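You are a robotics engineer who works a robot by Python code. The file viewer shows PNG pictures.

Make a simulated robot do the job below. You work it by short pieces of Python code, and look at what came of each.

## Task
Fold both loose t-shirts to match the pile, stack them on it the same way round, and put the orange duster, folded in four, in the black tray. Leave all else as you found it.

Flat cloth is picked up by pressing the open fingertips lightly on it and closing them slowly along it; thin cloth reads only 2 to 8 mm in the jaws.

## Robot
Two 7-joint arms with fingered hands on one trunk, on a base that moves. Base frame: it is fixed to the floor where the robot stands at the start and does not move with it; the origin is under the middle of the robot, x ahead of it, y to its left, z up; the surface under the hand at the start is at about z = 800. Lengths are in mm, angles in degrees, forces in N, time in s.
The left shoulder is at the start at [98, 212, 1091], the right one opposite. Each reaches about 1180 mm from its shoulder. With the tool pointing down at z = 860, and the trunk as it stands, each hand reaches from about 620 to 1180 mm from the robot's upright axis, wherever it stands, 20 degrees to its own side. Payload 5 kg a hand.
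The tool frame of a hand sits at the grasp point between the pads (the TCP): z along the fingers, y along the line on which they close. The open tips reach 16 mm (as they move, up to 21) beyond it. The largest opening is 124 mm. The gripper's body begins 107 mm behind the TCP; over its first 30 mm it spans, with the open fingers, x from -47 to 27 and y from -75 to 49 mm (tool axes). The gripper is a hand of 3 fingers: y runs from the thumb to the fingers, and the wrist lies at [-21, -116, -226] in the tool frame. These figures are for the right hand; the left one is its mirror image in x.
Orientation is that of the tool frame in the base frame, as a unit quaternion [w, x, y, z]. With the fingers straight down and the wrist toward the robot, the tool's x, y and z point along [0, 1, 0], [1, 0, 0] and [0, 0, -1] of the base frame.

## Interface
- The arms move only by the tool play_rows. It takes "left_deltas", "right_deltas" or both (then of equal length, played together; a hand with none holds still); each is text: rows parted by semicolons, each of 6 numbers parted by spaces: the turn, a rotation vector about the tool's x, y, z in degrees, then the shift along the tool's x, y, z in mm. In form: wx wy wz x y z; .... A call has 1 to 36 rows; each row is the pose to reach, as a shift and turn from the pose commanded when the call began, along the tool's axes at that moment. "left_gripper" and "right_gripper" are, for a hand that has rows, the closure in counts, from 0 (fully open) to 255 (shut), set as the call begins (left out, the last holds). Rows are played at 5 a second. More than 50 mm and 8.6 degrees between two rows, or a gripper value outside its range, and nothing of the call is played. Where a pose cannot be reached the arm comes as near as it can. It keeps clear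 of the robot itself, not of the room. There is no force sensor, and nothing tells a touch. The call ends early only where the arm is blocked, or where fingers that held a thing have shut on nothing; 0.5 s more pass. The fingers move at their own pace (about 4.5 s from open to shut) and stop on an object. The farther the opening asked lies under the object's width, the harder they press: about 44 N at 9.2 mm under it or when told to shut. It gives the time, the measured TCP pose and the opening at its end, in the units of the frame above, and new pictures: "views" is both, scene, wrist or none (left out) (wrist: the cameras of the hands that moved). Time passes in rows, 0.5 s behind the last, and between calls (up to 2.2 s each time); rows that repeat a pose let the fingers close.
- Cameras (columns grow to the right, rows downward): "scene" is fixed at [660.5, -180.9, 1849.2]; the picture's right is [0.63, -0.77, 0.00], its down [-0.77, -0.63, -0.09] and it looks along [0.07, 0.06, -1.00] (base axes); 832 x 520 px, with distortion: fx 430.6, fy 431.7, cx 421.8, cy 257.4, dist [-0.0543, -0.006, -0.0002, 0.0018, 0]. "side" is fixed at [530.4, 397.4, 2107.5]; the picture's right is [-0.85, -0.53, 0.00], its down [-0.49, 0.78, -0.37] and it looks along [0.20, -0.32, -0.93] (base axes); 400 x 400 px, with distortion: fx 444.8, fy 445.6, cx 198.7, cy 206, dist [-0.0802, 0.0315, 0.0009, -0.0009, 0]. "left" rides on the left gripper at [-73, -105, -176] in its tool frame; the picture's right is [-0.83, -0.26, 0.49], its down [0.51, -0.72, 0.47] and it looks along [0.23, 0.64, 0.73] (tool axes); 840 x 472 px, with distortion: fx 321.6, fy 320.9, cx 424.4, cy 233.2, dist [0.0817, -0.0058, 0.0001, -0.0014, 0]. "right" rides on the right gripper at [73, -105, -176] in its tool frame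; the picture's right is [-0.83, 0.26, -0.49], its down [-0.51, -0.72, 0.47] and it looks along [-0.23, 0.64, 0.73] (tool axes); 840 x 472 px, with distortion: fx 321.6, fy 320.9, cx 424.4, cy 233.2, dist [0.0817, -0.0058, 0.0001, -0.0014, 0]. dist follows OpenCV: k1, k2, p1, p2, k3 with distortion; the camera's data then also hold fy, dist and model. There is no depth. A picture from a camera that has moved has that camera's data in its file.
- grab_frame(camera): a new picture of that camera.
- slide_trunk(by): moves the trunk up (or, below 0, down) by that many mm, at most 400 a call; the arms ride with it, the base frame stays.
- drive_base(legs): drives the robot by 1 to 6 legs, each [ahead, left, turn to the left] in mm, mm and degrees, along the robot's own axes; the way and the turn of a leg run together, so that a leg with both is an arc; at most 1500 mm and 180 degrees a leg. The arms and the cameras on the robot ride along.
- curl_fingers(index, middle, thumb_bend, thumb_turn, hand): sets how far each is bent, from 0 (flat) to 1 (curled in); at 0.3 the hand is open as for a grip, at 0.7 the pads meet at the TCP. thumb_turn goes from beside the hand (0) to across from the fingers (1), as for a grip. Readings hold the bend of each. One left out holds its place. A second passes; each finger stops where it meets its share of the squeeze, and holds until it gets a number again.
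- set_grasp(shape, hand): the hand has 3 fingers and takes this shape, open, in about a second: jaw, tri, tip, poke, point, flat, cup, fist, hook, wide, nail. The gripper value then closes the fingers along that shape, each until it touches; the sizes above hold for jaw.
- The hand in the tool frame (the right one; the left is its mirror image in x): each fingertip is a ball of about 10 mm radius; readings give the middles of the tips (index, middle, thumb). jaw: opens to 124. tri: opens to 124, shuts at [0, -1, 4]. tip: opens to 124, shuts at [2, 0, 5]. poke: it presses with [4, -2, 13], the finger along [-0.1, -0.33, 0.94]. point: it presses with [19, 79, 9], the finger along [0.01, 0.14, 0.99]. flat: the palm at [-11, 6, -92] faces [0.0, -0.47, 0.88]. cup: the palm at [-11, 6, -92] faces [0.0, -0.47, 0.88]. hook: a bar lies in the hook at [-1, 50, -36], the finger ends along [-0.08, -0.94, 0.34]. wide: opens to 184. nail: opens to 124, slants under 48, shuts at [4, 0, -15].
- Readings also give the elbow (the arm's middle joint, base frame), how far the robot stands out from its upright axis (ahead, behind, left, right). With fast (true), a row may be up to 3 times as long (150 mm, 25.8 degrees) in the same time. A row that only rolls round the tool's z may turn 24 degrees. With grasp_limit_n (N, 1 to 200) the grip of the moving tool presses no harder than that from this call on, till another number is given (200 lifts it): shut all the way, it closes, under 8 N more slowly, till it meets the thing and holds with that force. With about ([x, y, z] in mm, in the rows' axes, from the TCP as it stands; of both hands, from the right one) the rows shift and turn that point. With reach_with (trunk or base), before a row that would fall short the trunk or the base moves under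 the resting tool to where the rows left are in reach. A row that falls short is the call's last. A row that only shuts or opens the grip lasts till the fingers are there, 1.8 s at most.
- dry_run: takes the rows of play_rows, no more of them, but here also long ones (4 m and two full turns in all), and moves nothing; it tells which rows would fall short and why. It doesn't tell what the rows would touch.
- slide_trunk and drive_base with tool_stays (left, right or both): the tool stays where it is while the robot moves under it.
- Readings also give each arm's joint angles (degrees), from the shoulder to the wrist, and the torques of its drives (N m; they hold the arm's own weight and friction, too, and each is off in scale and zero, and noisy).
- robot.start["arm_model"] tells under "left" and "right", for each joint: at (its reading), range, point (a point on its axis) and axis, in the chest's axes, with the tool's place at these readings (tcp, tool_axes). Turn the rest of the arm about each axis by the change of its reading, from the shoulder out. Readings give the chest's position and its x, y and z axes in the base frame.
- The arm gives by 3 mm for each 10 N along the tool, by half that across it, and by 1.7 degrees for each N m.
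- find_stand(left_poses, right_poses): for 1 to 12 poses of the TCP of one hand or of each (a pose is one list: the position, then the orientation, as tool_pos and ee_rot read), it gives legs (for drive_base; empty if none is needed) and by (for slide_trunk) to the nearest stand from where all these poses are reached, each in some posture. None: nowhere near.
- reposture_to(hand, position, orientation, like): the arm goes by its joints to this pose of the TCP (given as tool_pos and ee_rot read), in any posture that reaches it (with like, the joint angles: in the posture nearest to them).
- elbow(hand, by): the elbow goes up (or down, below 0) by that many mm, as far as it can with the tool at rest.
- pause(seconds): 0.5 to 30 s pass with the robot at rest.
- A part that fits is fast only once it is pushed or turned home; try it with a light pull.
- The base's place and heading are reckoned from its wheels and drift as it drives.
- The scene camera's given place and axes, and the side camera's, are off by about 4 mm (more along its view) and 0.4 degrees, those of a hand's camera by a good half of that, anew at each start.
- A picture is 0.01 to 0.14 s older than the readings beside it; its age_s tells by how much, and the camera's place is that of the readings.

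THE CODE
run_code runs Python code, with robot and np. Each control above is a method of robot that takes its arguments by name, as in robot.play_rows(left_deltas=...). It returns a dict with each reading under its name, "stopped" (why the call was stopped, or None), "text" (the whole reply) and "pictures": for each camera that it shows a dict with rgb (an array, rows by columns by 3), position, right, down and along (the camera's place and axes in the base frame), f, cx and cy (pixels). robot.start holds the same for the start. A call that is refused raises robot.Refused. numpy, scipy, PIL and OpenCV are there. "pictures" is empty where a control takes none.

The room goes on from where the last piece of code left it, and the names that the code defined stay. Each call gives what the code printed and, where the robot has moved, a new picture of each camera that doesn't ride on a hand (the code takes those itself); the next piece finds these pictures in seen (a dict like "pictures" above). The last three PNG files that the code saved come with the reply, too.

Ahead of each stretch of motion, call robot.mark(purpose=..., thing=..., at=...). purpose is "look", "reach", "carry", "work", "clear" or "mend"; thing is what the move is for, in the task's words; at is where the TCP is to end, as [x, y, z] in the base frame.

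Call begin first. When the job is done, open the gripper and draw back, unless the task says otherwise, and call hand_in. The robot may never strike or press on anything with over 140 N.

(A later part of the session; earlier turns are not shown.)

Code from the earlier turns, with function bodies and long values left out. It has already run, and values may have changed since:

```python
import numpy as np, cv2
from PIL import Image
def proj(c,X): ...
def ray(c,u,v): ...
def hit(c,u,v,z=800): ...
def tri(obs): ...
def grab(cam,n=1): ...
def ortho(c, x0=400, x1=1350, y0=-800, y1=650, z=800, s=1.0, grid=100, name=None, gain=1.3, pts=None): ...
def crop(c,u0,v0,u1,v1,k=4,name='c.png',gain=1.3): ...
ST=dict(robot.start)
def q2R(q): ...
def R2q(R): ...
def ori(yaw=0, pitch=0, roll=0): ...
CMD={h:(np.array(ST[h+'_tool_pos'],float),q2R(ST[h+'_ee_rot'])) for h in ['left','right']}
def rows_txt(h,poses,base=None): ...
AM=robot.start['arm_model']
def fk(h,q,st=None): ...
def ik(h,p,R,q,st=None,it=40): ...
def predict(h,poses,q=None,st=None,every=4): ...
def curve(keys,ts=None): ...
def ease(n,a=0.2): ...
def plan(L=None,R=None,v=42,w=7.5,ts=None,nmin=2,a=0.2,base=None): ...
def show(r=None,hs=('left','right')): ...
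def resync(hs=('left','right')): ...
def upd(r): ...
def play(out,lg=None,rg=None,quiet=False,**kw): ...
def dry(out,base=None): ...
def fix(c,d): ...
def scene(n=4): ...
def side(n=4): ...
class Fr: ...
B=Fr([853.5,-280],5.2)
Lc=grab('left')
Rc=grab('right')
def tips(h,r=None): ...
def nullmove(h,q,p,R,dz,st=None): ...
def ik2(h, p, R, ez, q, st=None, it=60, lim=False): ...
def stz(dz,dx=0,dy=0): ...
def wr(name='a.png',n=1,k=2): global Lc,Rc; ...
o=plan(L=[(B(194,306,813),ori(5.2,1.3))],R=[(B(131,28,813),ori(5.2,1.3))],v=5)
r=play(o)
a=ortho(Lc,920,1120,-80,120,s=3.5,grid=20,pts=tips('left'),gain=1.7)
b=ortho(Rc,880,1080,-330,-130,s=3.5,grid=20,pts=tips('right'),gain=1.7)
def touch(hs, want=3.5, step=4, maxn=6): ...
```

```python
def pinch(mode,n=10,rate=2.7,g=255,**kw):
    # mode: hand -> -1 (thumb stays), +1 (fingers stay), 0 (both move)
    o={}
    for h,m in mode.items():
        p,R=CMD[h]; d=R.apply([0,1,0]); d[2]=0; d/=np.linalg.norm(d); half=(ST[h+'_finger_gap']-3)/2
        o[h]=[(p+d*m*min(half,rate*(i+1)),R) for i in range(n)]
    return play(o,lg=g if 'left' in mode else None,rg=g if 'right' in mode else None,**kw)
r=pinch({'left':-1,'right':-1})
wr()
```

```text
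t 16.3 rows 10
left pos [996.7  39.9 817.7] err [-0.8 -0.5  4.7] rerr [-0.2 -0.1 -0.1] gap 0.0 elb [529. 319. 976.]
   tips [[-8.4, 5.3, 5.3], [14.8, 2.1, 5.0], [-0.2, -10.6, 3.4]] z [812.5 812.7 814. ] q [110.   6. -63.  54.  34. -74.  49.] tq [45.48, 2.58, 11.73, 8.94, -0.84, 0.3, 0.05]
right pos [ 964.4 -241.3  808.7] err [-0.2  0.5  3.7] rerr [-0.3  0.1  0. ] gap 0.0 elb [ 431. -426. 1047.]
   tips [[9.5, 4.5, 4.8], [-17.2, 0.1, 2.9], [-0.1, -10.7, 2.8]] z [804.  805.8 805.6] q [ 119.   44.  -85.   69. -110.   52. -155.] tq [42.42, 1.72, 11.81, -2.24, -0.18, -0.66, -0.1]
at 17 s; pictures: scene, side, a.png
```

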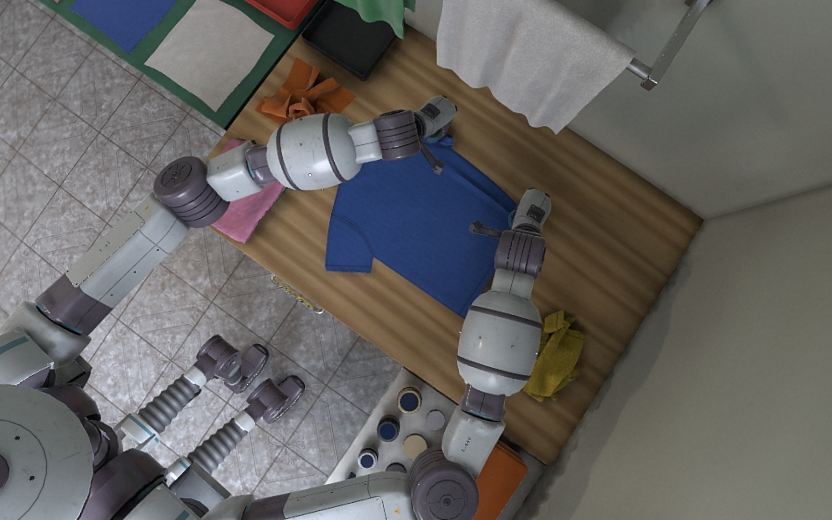

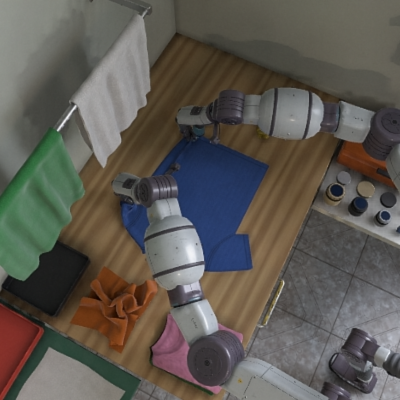

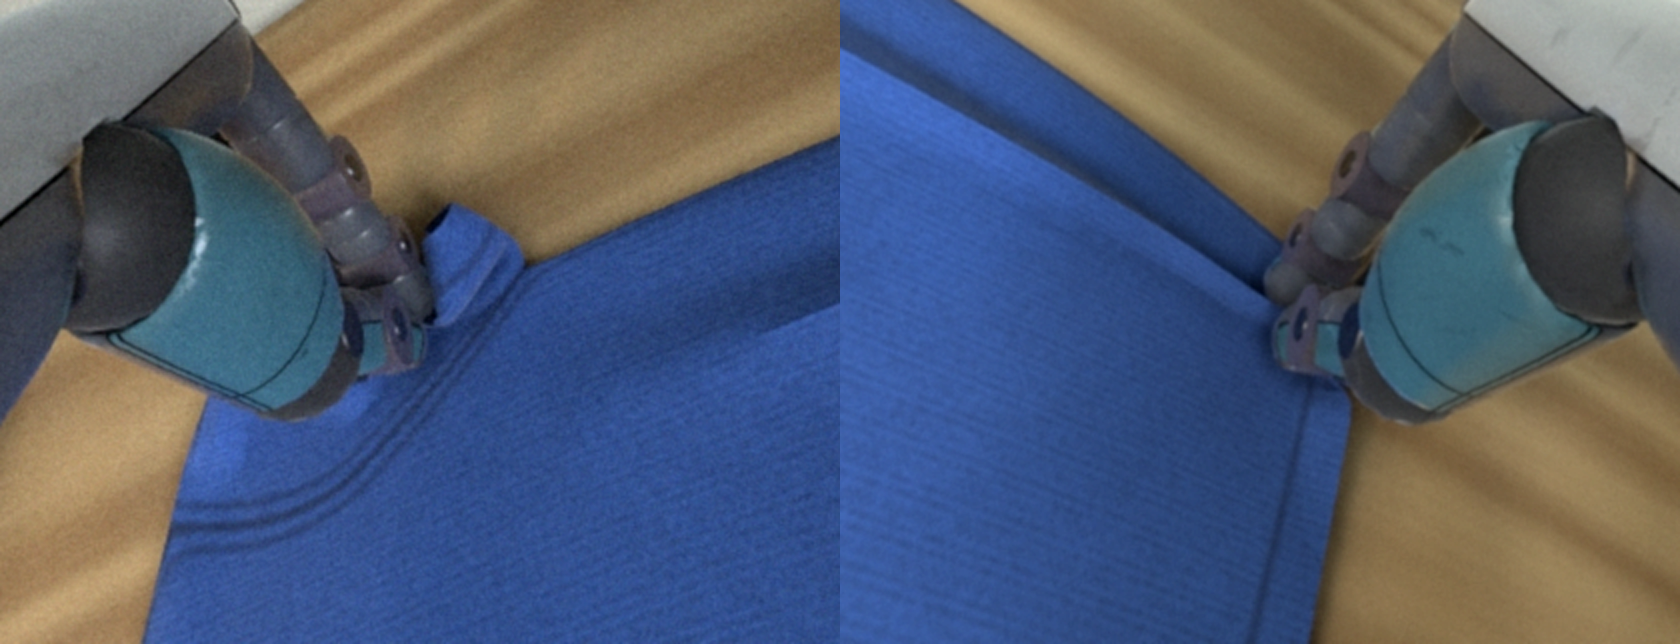

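```python
robot.mark(purpose='work',thing='blue t-shirt: fold the far side in',at=list(B(5,306,832)))
o=plan(L=[(B(166,306,842),ori(5.2,3)),(B(138,306,874),ori(5.2,8)),(B(92,306,890),ori(5.2,15))],
       R=[(B(112,28,818),ori(5.2,3)),(B(102,28,829),ori(5.2,8)),(B(84,28,836),ori(5.2,15))],v=16,ts=[0,.3,.65,1])
predict('left',o['left'],every=20);predict('right',o['right'],every=20)
r=play(o)
wr()
Image.fromarray(np.hstack([Lc['rgb'],Rc['rgb']])).save('b.png')
```

```text
left 0 [997.  40. 817.] err 0 q [110.   6. -63.  54.  34. -74.  49.] elb [528. 319. 977.] wr [ 875.   51. 1040.]
left 10 [917.  33. 890.] err 0 q [108.  15. -65.  84.  23. -83.  62.] elb [514. 398. 961.] wr [ 746.   39. 1078.]
right 0 [ 965. -242.  807.] err 0 q [ 119.   44.  -85.   68. -110.   52. -155.] elb [ 430. -425. 1047.] wr [ 846. -274. 1030.]
right 10 [ 935. -245.  836.] err 0 q [ 116.   53.  -84.   85. -126.   44. -140.] elb [ 373. -483. 1042.] wr [ 767. -281. 1024.]
t 20.3 rows 11
left pos [917.3  33.2 890. ] err [-0.1  0.1 -0. ] rerr [0.  0.1 0.1] gap 0.0 elb [515. 399. 962.]
   tips [[-9.2, 1.0, 3.3], [14.8, 2.1, 5.0], [0.8, -9.4, 3.7]] z [887.  885.7 884. ] q [108.  16. -66.  84.  23. -83.  62.] tq [45.3, 2.25, 16.73, 8.4, -1.6, 0.67, 0.19]
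right pos [ 935.2 -244.6  835.7] err [ 0.6 -0.1 -0.3] rerr [ 0. -0.  0.] gap 0.0 elb [ 373. -483. 1041.]
   tips [[9.5, 4.5, 4.8], [-16.2, 0.0, 2.8], [-1.0, -10.3, 2.9]] z [832.2 833.  830.2] q [ 116.   53.  -84.   85. -126.   44. -140.] tq [42.93, 2.54, 16.2, -1.54, -0.31, -1.5, 0.08]
at 20 s; pictures: scene, side, a.png, b.png
```

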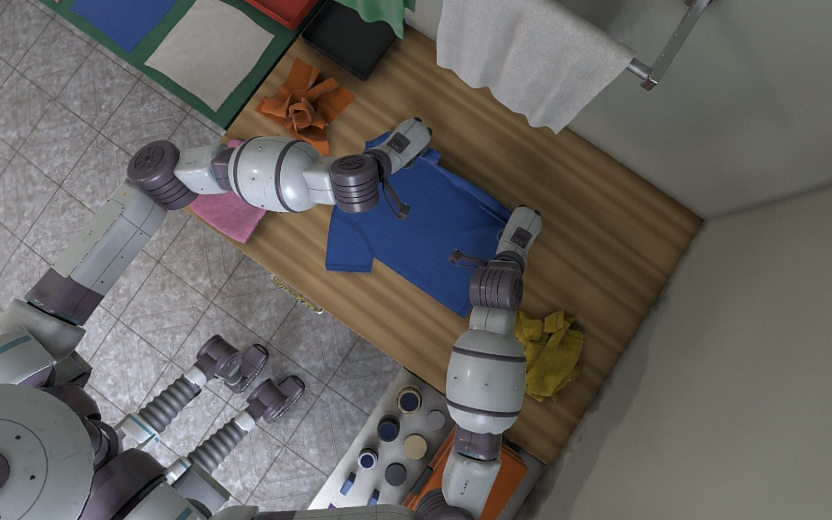

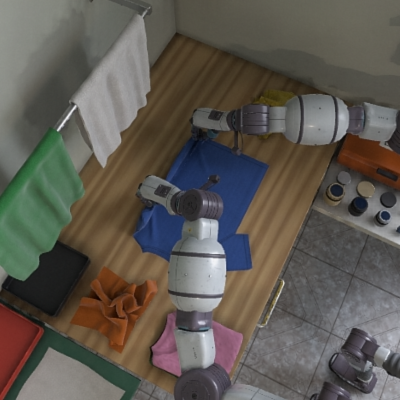

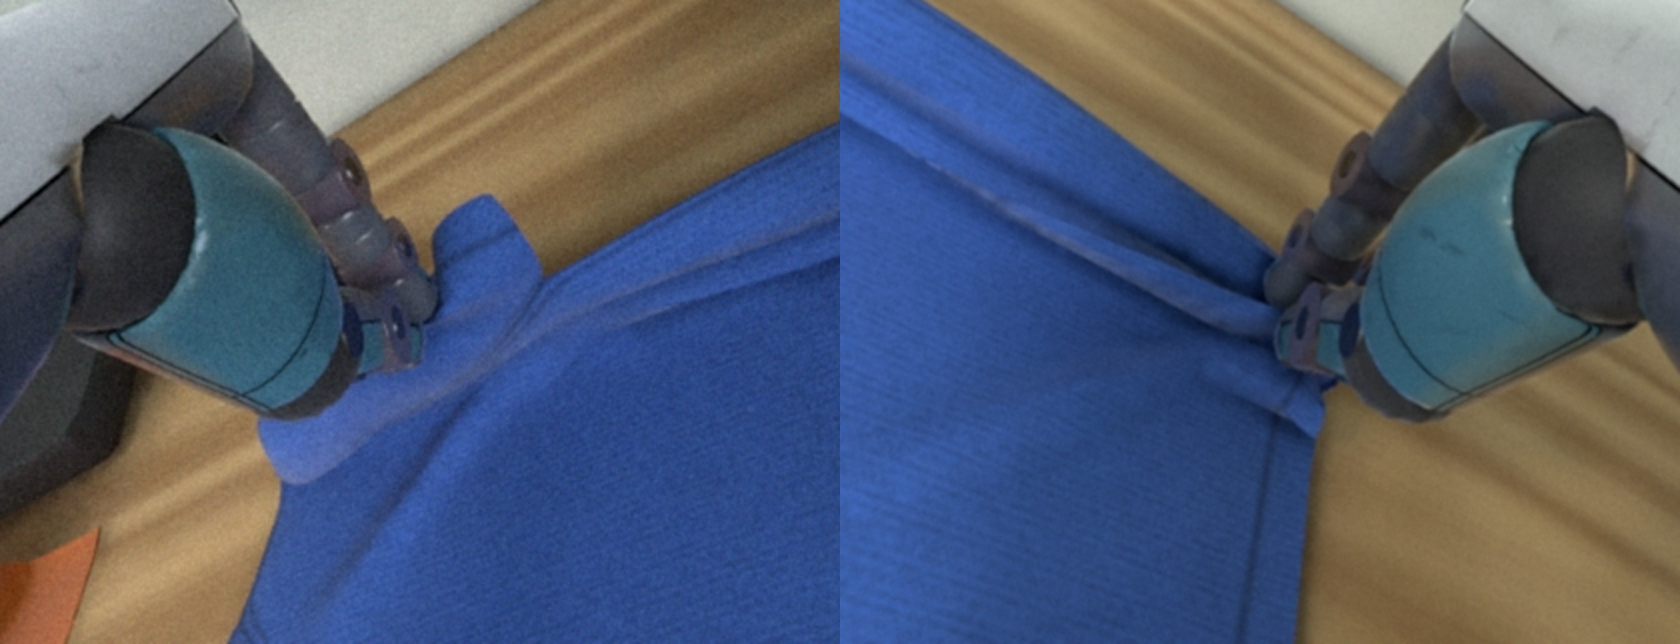

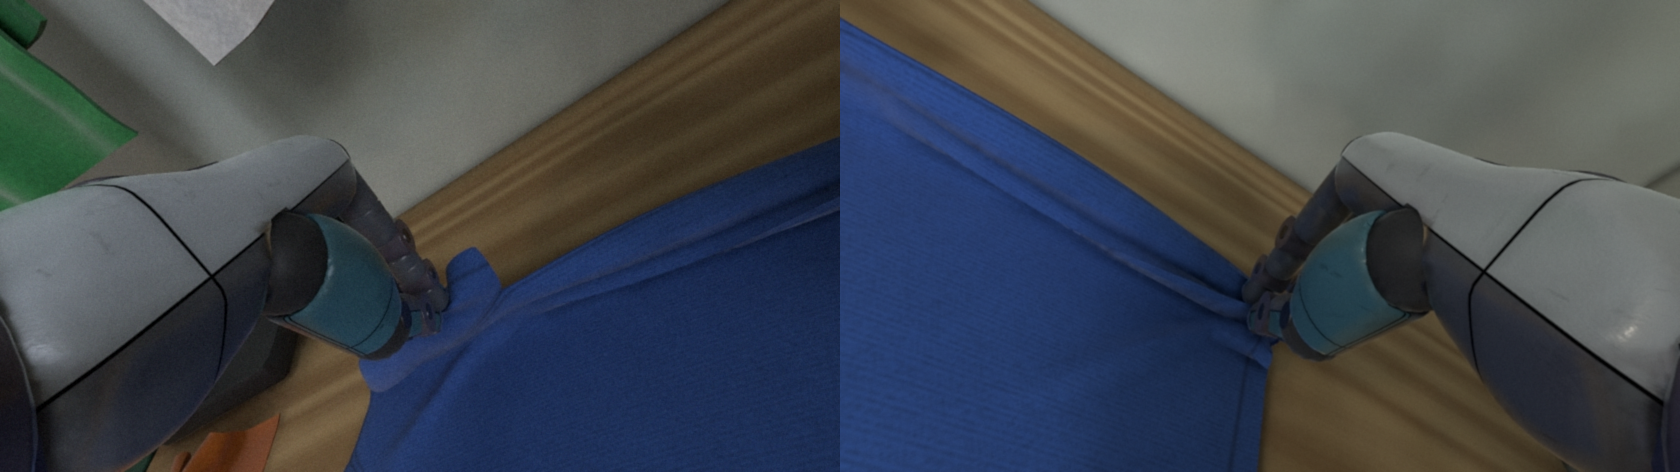

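```python
o=plan(L=[(B(45,309,876),ori(5.2,30)),(B(5,310,836),ori(5.2,45))],
       R=[(B(62,24,834),ori(2,23)),(B(42,23,824),ori(0,30))],v=16,w=5,ts=[0,.5,1])
predict('left',o['left'],every=20);predict('right',o['right'],every=20)
dry(o)
r=play(o)
wr()
S=scene();D=side()
Image.fromarray(np.hstack([ortho(S,520,1120,-340,220,s=1.5,grid=50,gain=1.6),ortho(D,520,1120,-340,220,s=1.5,grid=50,gain=1.6)])).save('b.png')
```

```text
left 0 [912.  33. 890.] err 0 q [108.  16. -66.  86.  22. -83.  64.] elb [512. 404. 958.] wr [ 735.   38. 1073.]
left 8 [830.  29. 836.] err 0 q [ 98.  23. -79. 105. -16. -85.  83.] elb [467. 454. 882.] wr [588.  29. 914.]
right 0 [ 932. -245.  836.] err 0 q [ 116.   54.  -83.   86. -128.   43. -138.] elb [ 369. -487. 1039.] wr [ 761. -281. 1021.]
right 8 [ 893. -253.  824.] err 0 q [ 104.   60.  -77.  100. -161.   42. -111.] elb [ 313. -520.  999.] wr [ 680. -275.  961.]
every row is in reach
STOPPED stopped in row 9 (left hand): the arm was blocked; the commanded pose is now the measured one
clock: 22.6
left_tool_pos: [837.4, 29.6, 847.3]
left_ee_rot: [0.24, 0.632, 0.689, 0.261]
left_finger_gap: 0.0
left_shape: jaw
left_bend: [0.71, 0.71, 0.7, 1.0]
left_fingertips: [[-9.2, 1.0, 3.3], [14.8, 2.1, 5.0], [0.8, -9.4, 3.7]]
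left_joint angles: [99.1, 22.4, -76.8, 104.5, -11.2, -84.3, 80.7]
left_joint torques: [38.13, 3.57, 17.21, 9.71, -2.21, 0.19, 0.18]
left_elbow: [472.8, 451.9, 892.0]
right_tool_pos: [897.2, -251.8, 828.5]
right_ee_rot: [0.173, 0.682, 0.688, 0.177]
right_finger_gap: 0.0
right_shape: jaw
right_bend: [0.7, 0.72, 0.71, 1.0]
right_fingertips: [[9.5, 4.5, 4.8], [-16.2, 0.0, 2.8], [-1.0, -10.3, 2.9]]
right_joint angles: [105.8, 60.0, -77.5, 98.7, -157.1, 41.5, -113.9]
right_joint torques: [36.8, 8.02, 16.96, 0.21, -0.76, -0.89, 0.28]
right_elbow: [318.1, -517.9, 1005.0]
left joints allow a turn about the tool's z of: [100.0, -100.0]
right joints allow a turn about the tool's z of: [360.0, -30.0]
trunk travel left (down, up): [-279.0, 284.0]
robot x, y, heading: [-35.6, 90.1, -0.3]
stands out: [970.0, 300.0, 440.0, 700.0]
chest position: [46.4, 90.9, 1101.8]
chest axes: [[0.8094, -0.0001, -0.5872], [0.0, 1.0, -0.0002], [0.5872, 0.0001, 0.8094]]
stopped in row 9 (left hand): the arm was blocked; the commanded pose is now the measured one
left pos [837.4  29.6 847.3] err [ 7.   0.4 11.3] rerr [ 3.5 -0.2  0.2] gap 0.0 elb [473. 452. 892.]
   tips [[-9.2, 1.0, 3.3], [14.8, 2.1, 5.0], [0.8, -9.4, 3.7]] z [845.5 844.9 838.3] q [ 99.  22. -77. 104. -11. -84.  81.] tq [38.13, 3.57, 17.21, 9.71, -2.21, 0.19, 0.18]
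right pos [ 897.2 -251.8  828.5] err [4.  1.5 4.5] rerr [ 1.3  0.4 -0.4] gap 0.0 elb [ 318. -518. 1005.]
   tips [[9.5, 4.5, 4.8], [-16.2, 0.0, 2.8], [-1.0, -10.3, 2.9]] z [826.5 826.  821. ] q [ 106.   60.  -78.   99. -157.   42. -114.] tq [36.8, 8.02, 16.96, 0.21, -0.76, -0.89, 0.28]
Traceback (most recent call last):
  File "code18", line 6, in <module>
    r=play(o)
  File "code6", line 74, in play
    print('STOPPED',r['stopped']); print(r['text']); show(); resync(out.keys()); raise RuntimeError('stopped')
                                                                                 ^^^^^^^^^^^^^^^^^^^^^^^^^^^^^
RuntimeError: stopped
at 23 s; pictures: scene, side
```

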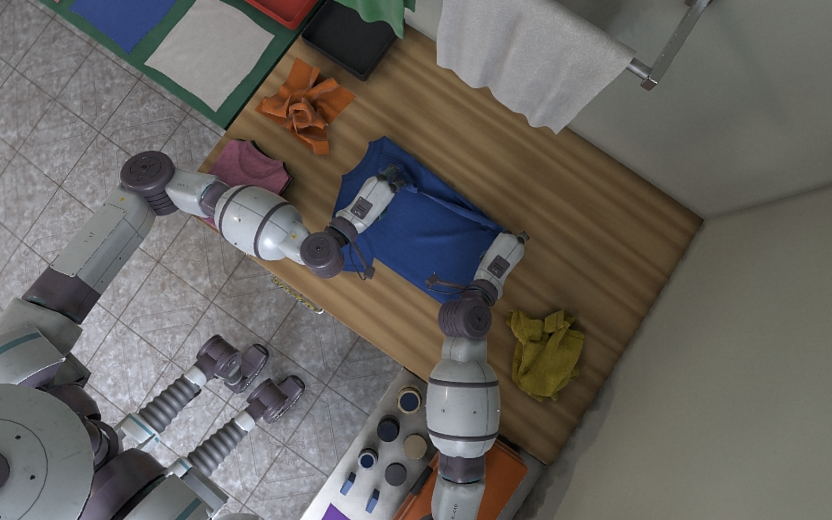

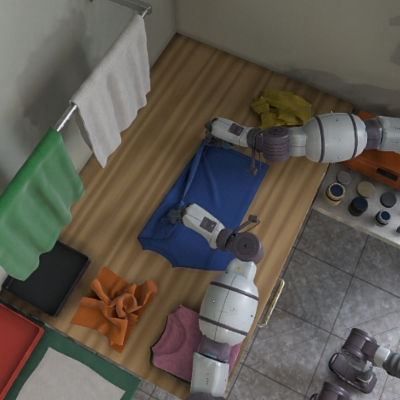

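```python
PILE_Z=842
def envdist(p):
    # distances from point to obstacles
    def box(lo,hi): 
        d=np.maximum(np.maximum(np.array(lo)-p,p-np.array(hi)),0); return np.linalg.norm(d)
    return {'table':box([460,-680,0],[1300,490,802]),'pile':box([470,235,0],[700,425,PILE_Z]),'toolbox':box([0,-620,0],[530,-410,884]),
     'shelf':box([-300,-700,0],[520,-235,860]),'rwall':(p[1]+661-(p[0]-549)*0.07),'bwall':(1215-0.08*p[1]-p[0]),
     'towelW':box([1022,-190,1058],[1110,90,1340]),'towelG':box([1005,160,1058],[1090,440,1340]),'rail':box([1020,-260,1290],[1260,600,1350]),'ltable':box([655,490,0],[1300,1500,850])}
def spheres(h,q,st=None):
    x,Q,pts,axs=fk(h,q,st); s=1 if h=='right' else -1
    sh,el,wrs=pts[1],pts[3],pts[5]
    S=[('upper',sh+(el-sh)*t,58) for t in (.5,.75)]+[('elbow',el+axs[3]*k,58) for k in (-30,30)]
    S+=[('fore',el+(wrs-el)*t,r) for t,r in ((.25,55),(.45,72),(.62,80),(.8,62))]+[('wrist',wrs,62)]
    S+=[('cam',x+Q.apply([73*s,-105,-176]),25),('palm',x+Q.apply([-10*s,-15,-120]),50),('palm',x+Q.apply([-15*s,-65,-170]),45)]
    return S
def check(out,st=None,verbose=True,q0=None):
    st=st or ST; q={h:np.array((q0 or {}).get(h,st[h+'_joint angles']),float) for h in ('left','right')}
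    n=len(next(iter(out.values()))); worst={}; 
    def rec(k,v,i):
        if k not in worst or v<worst[k][0]: worst[k]=(round(float(v)),i)
    for i in range(n):
        for h in out:
            q[h],e,pts=ik(h,out[h][i][0],out[h][i][1],q[h],st); rg=np.array(AM[h]['range'])
            m=np.minimum(q[h]-rg[:,0],rg[:,1]-q[h]); rec(h+' jlim%d'%(m.argmin()+1),m.min()*4,i); rec(h+' ik',30-e*10,i) if e>1 else None
        SS={h:spheres(h,q[h],st) for h in q}
        for h in out:
            for nm,c,r in SS[h]:
                for k,d in envdist(c).items(): rec(h+' '+nm+'-'+k,d-r,i)
        for n1,c1,r1 in SS['left']:
            for n2,c2,r2 in SS['right']: rec('L'+n1+'-R'+n2,np.linalg.norm(c1-c2)-r1-r2,i)
    w=sorted(worst.items(),key=lambda kv:kv[1][0])
    if verbose:
        print('clear:',w[:5])
        for h in out: print('  end',h,q[h].round(),'elb',fk(h,q[h],st)[2][3].round())
    check.q=q
    return w[0][1][0]
def go(out,mn=15,**kw):
    m=check(out)
    if m<mn: raise RuntimeError('not played: clearance %d'%m)
    return play(out,**kw)
check({'left':[CMD['left']],'right':[CMD['right']]})
robot.mark(purpose='mend',thing='left forearm off the pile',at=list(CMD['left'][0]))
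r=robot.elbow(hand='left',by=200); upd(r); print(r['stopped']); show(); resync(['left'])
check({'left':[CMD['left']],'right':[CMD['right']]})
wr()
S=scene();D=side()
Image.fromarray(np.hstack([ortho(S,440,1120,-340,480,s=1.2,grid=50,gain=1.6),ortho(D,440,1120,-340,480,s=1.2,grid=50,gain=1.6)])).save('b.png')
```

```text
clear: [('left elbow-pile', (-26, 0)), ('left fore-pile', (-1, 0)), ('left elbow-table', (4, 0)), ('right jlim5', (28, 0)), ('right fore-toolbox', (30, 0))]
  end left [ 99.  22. -77. 104. -11. -84.  81.] elb [473. 452. 892.]
  end right [ 106.   60.  -78.   99. -157.   41. -114.] elb [ 318. -518. 1005.]
None
left pos [837.5  29.1 847.6] err [ 0.1 -0.5  0.3] rerr [-0.4  0.3 -0.1] gap 0.0 elb [ 523.  438. 1092.]
   tips [[-9.2, 1.0, 3.3], [14.8, 2.1, 5.0], [0.8, -9.4, 3.7]] z [845.8 845.3 838.6] q [ 128.   20. -111.  104.    7.  -86.  110.] tq [41.3, 4.14, 17.58, 2.33, -2.11, -0.89, 0.18]
right pos [ 897.1 -252.2  828.2] err [-0.1 -0.4 -0.3] rerr [0. 0. 0.] gap 0.0 elb [ 318. -518. 1004.]
   tips [[9.5, 4.5, 4.8], [-16.2, 0.0, 2.8], [-1.0, -10.3, 2.9]] z [826.2 825.7 820.7] q [ 106.   60.  -78.   99. -157.   42. -114.] tq [37.04, 7.44, 16.55, 0.47, -0.7, -1.13, 0.17]
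clear: [('right jlim5', (28, 0)), ('right fore-toolbox', (29, 0)), ('right elbow-toolbox', (33, 0)), ('right fore-shelf', (46, 0)), ('right elbow-shelf', (57, 0))]
  end left [ 128.   20. -111.  104.    7.  -86.  110.] elb [ 523.  437. 1092.]
  end right [ 106.   60.  -78.   99. -157.   42. -114.] elb [ 318. -518. 1004.]
at 25 s; pictures: scene, side, a.png, b.png
```

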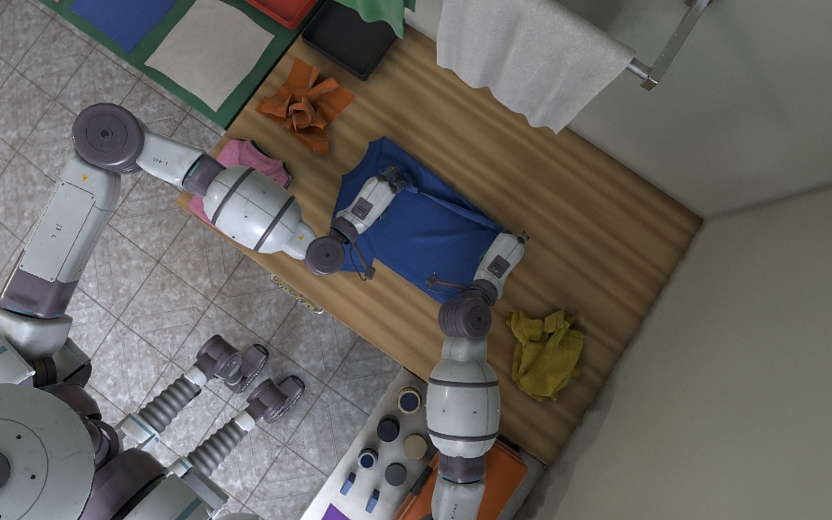

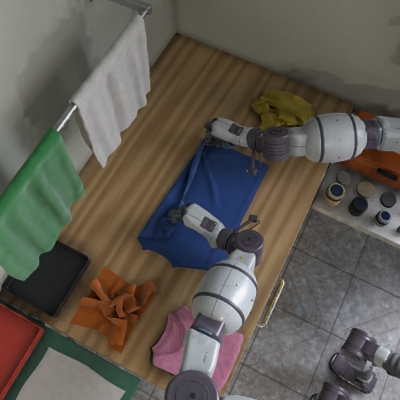

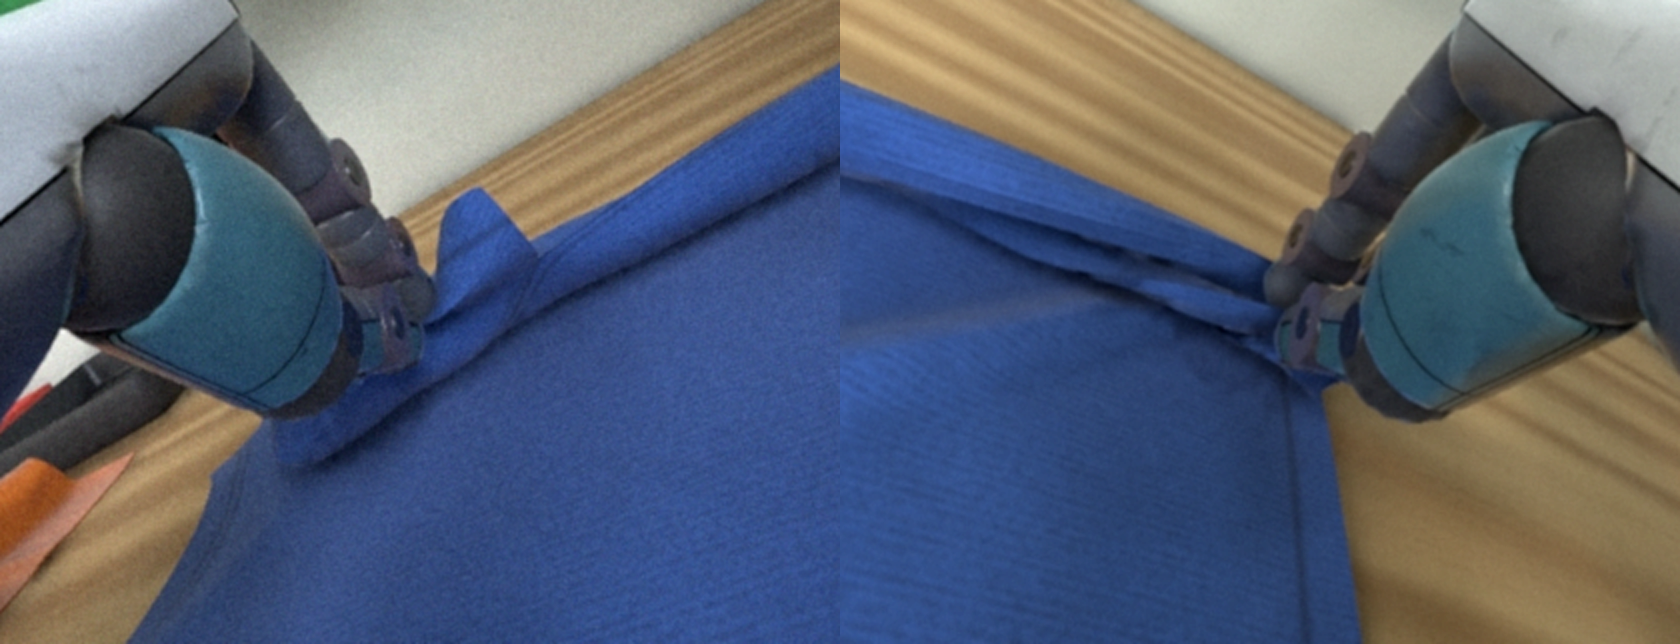

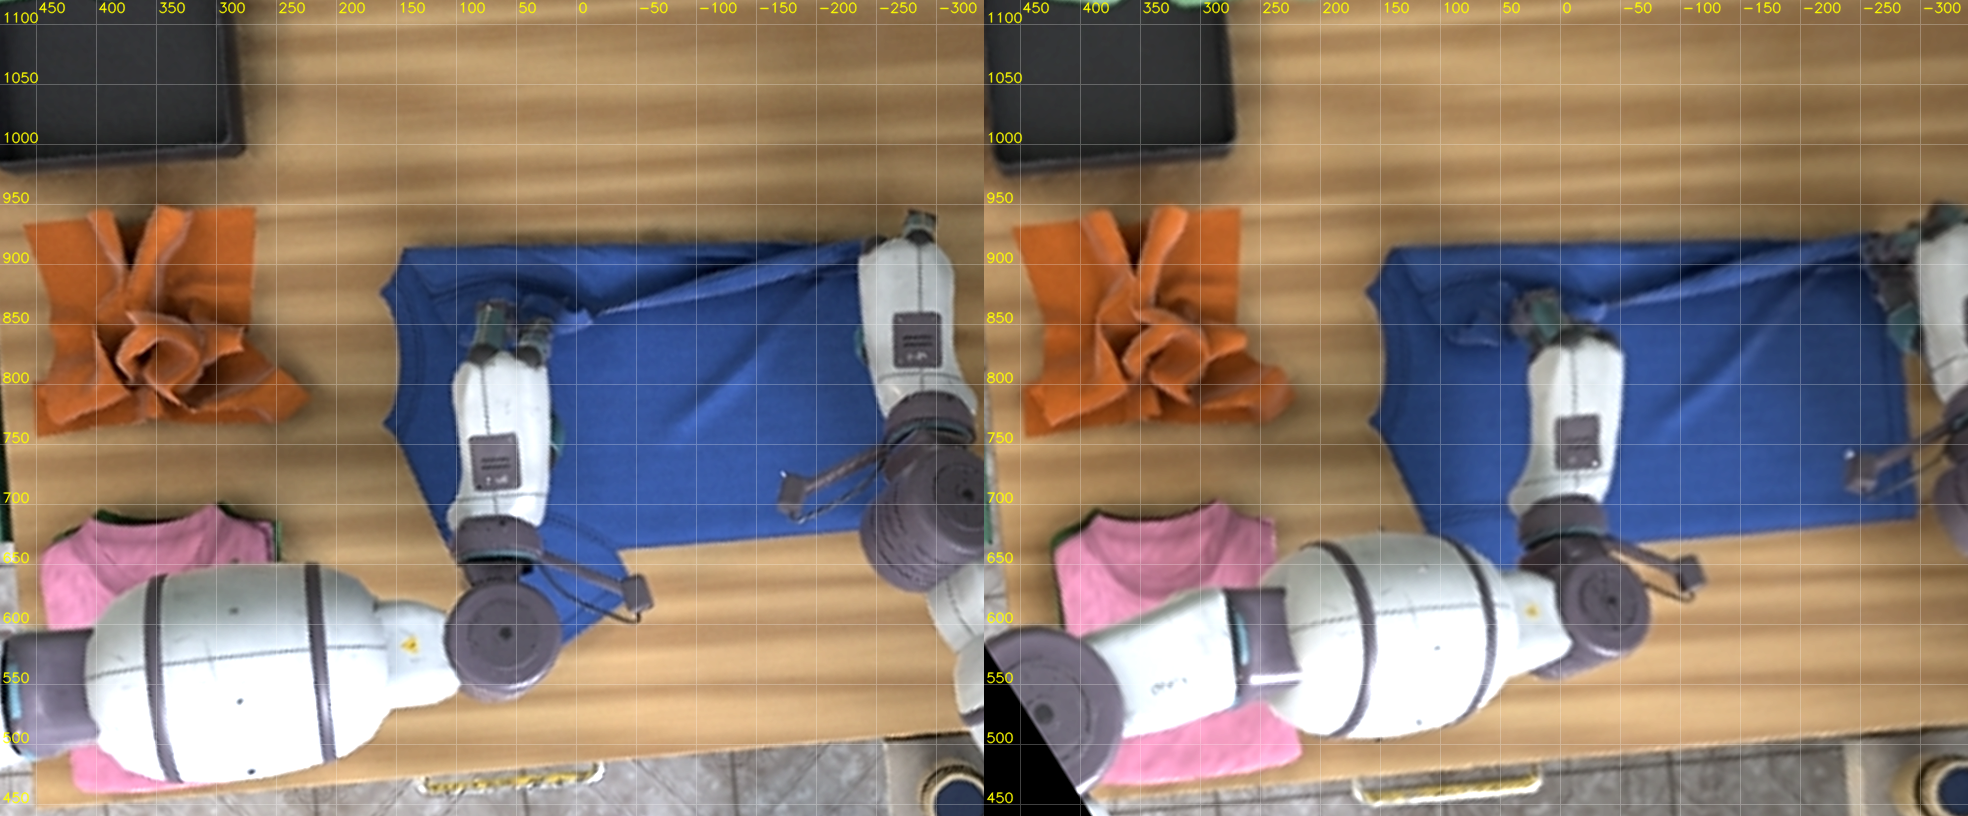

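```python
print(B.inv(CMD['left'][0]),B.inv(CMD['right'][0]))
resync()
robot.mark(purpose='work',thing='blue t-shirt: fold the far side in',at=list(B(-6,310,842)))
o=plan(L=[(B(-6,310,843),ori(5.2,41))],R=[(B(48,24,828),ori(0,28))],v=8)
go(o,quiet=True)
robot.mark(purpose='clear',thing='blue t-shirt',at=list(B(-20,310,852)))
o=plan(L=[(B(-20,310,853),ori(5.2,39))],R=[(B(36,24,835),ori(0,27))],v=3,nmin=8,a=0)
go(o,lg=163,rg=163)
wr()
S=scene();D=side()
Image.fromarray(np.hstack([ortho(S,620,1020,-340,220,s=1.8,grid=50,gain=1.8),ortho(D,620,1020,-340,220,s=1.8,grid=50,gain=1.8)])).save('b.png')
```

```text
[ 12.08038016 309.2779889 ] [46.07598698 24.12329629]
clear: [('right jlim5', (29, 0)), ('right fore-toolbox', (30, 0)), ('right elbow-toolbox', (33, 0)), ('right fore-shelf', (47, 0)), ('right elbow-shelf', (57, 0))]
  end left [ 128.   21. -111.  107.    7.  -88.  110.] elb [ 522.  440. 1090.]
  end right [ 106.   60.  -78.   98. -156.   42. -114.] elb [ 322. -516. 1005.]
clear: [('right jlim5', (33, 0)), ('right fore-toolbox', (33, 0)), ('right elbow-toolbox', (34, 0)), ('right fore-shelf', (49, 0)), ('right elbow-shelf', (58, 0))]
  end left [ 129.   21. -110.  109.   11.  -88.  109.] elb [ 522.  443. 1100.]
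  end right [ 107.   61.  -78.  100. -154.   44. -115.] elb [ 315. -522. 1011.]
t 27.8 rows 8
left pos [805.6  27.3 853.7] err [0.1 0.4 0.7] rerr [ 0.2 -0.1 -0.1] gap 43.8 elb [ 521.  445. 1097.]
   tips [[-8.0, 31.7, 5.4], [16.0, 32.0, 4.4], [-0.1, -34.7, 3.6]] z [869.4 870.3 829.1] q [ 128.   21. -110.  109.   10.  -88.  109.] tq [40.53, 3.72, 17.55, 2.87, -2.29, -0.58, 0.19]
right pos [ 887.2 -253.5  834.7] err [ 0.  -0.7 -0.3] rerr [ 0.3 -0.1 -0.2] gap 45.5 elb [ 316. -521. 1012.]
   tips [[8.0, 32.1, 5.1], [-16.0, 31.7, 4.4], [-0.6, -33.1, 4.2]] z [844.5 845.  816.1] q [ 107.   61.  -78.  100. -154.   44. -116.] tq [36.68, 5.66, 16.94, 0.45, -0.85, -1.12, 0.19]
at 28 s; pictures: scene, side, a.png
```

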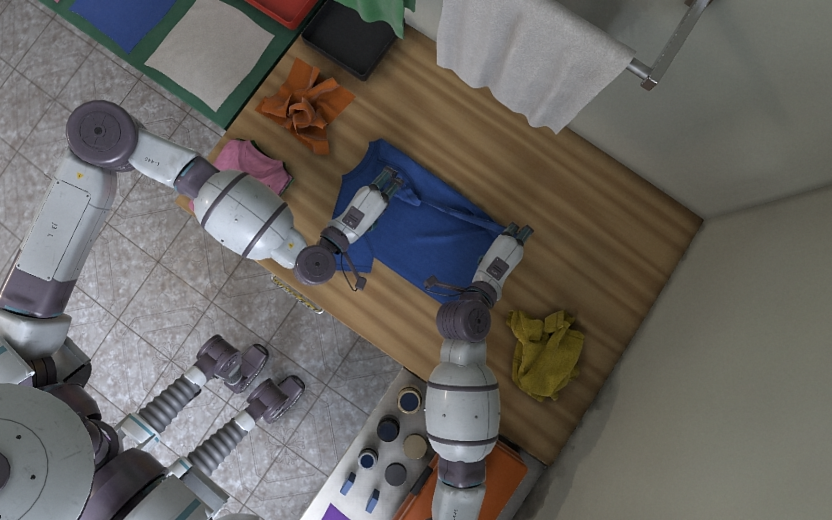

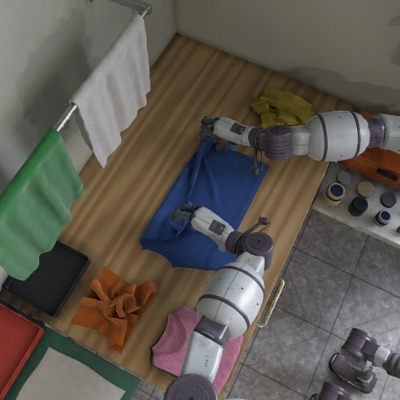

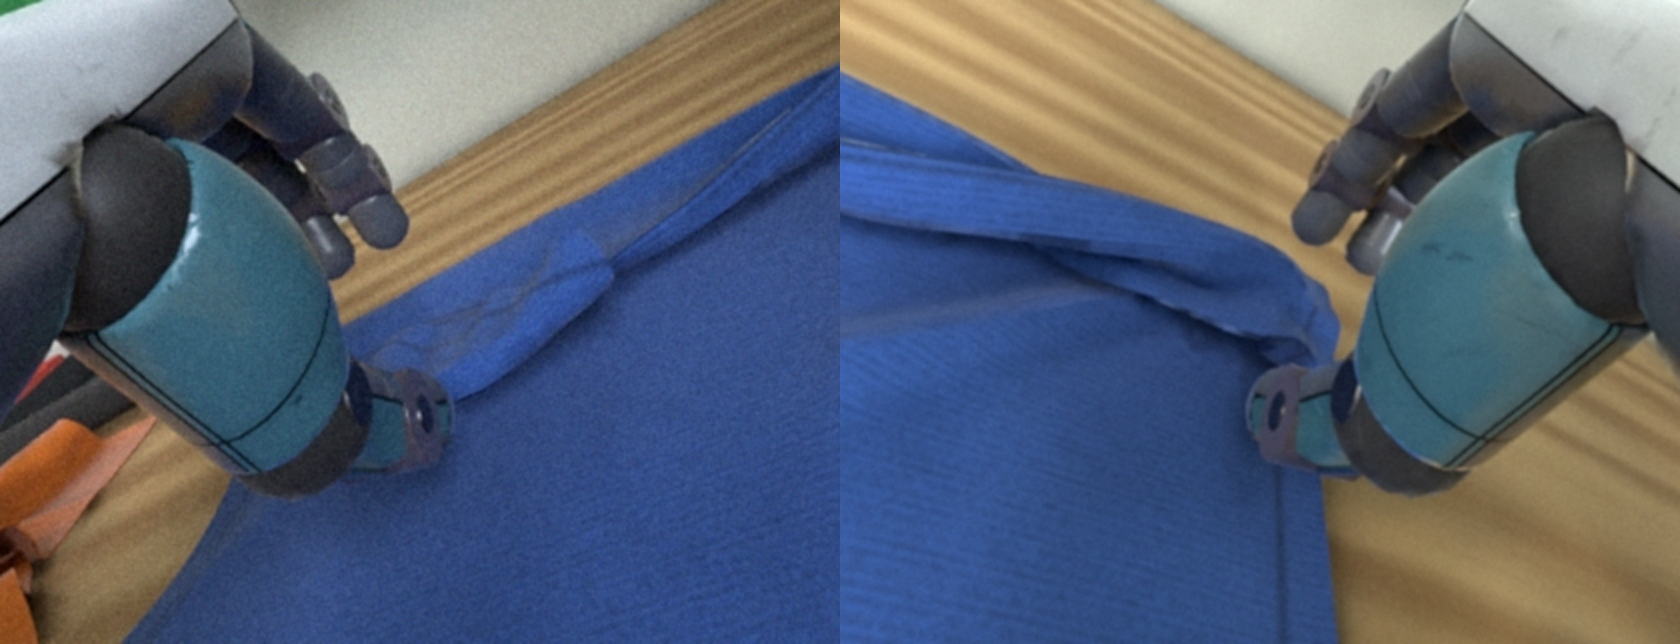

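View /workdir/runs/start0/b.png

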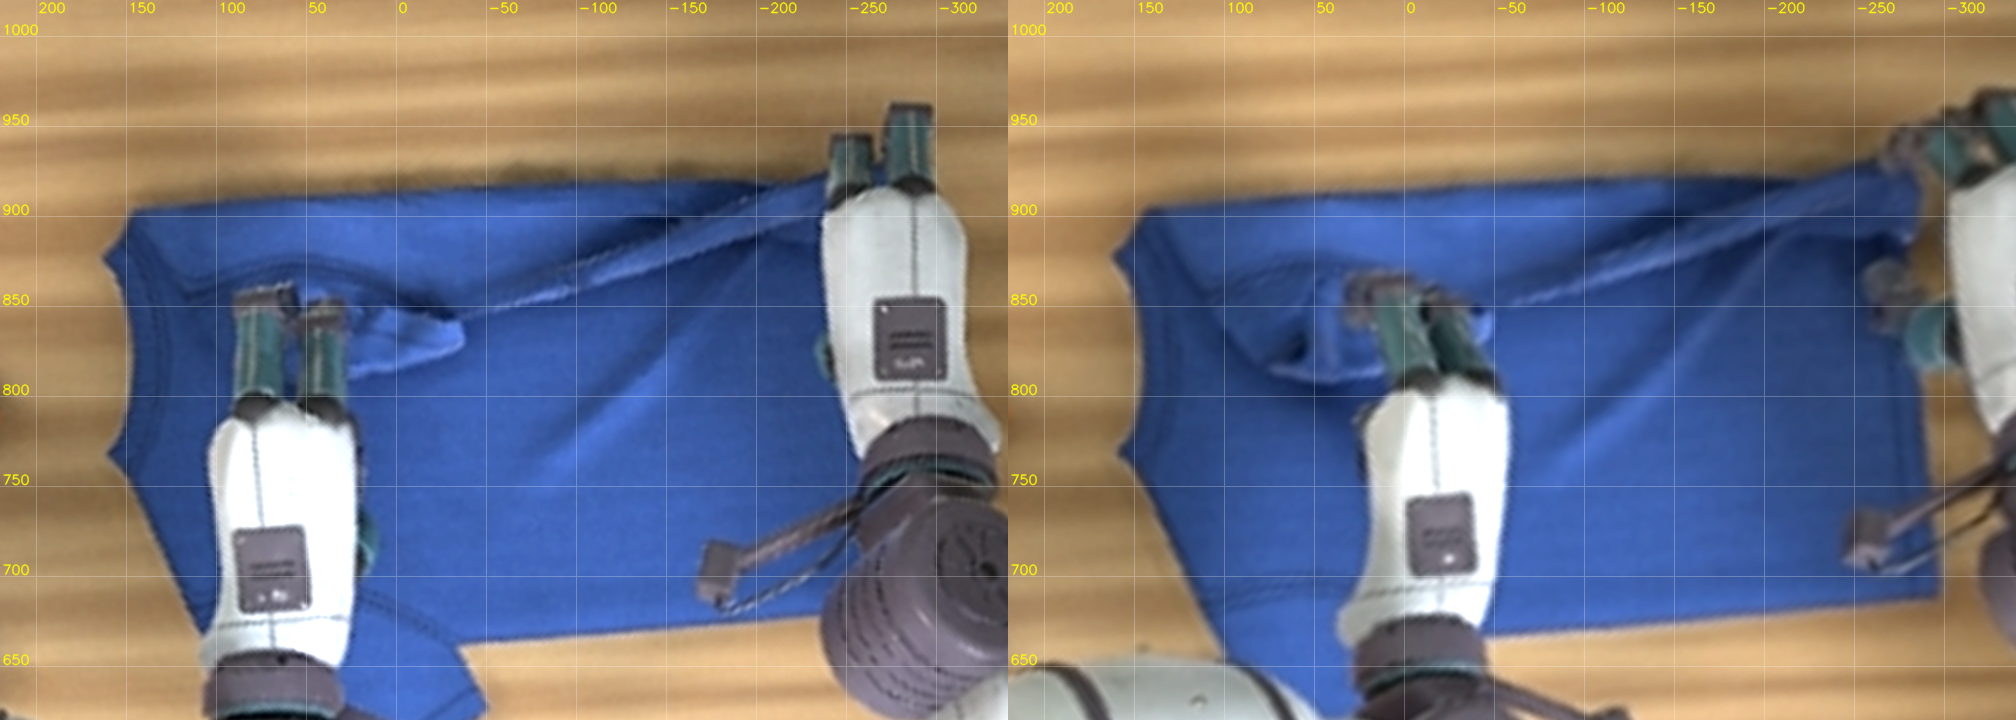

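```python
def enh(im,ch=None,lo=1,hi=99.5,mask=None):
    g=im.astype(np.float32).mean(2) if ch is None else im[...,ch].astype(np.float32)
    m=mask if mask is not None else np.ones(g.shape,bool)
    a,b=np.percentile(g[m],[lo,hi]); g=np.clip((g-a)/(b-a),0,1)
    out=np.where(m[...,None],np.repeat((g*235+20)[...,None],3,2)*np.array([.85,.92,1]),im*0.8)
    return out.astype(np.uint8)
def bluemask(im):
    f=cv2.GaussianBlur(im,(0,0),1.5).astype(float); return (f[...,2]>1.25*f[...,1])&(f[...,2]>1.35*f[...,0])
def enb(im): return enh(im,2,0.5,99.8,bluemask(im))
Lc=grab('left',6);Rc=grab('right',6);S=scene(8);D=side(8)
Image.fromarray(np.vstack([enb(cv2.resize(Lc['rgb'][100:472,300:840],None,fx=2.4,fy=2.4,interpolation=cv2.INTER_CUBIC))])).save('a.png')
Image.fromarray(np.vstack([enb(cv2.resize(Rc['rgb'][100:472,0:540],None,fx=2.4,fy=2.4,interpolation=cv2.INTER_CUBIC))])).save('b.png')
Image.fromarray(np.vstack([enb(ortho(c,760,980,-340,200,z=810,s=2.6,grid=0)) for c in (S,D)])).save('c.png')
```

```text
at 28 s; pictures: a.png, b.png, c.png
```

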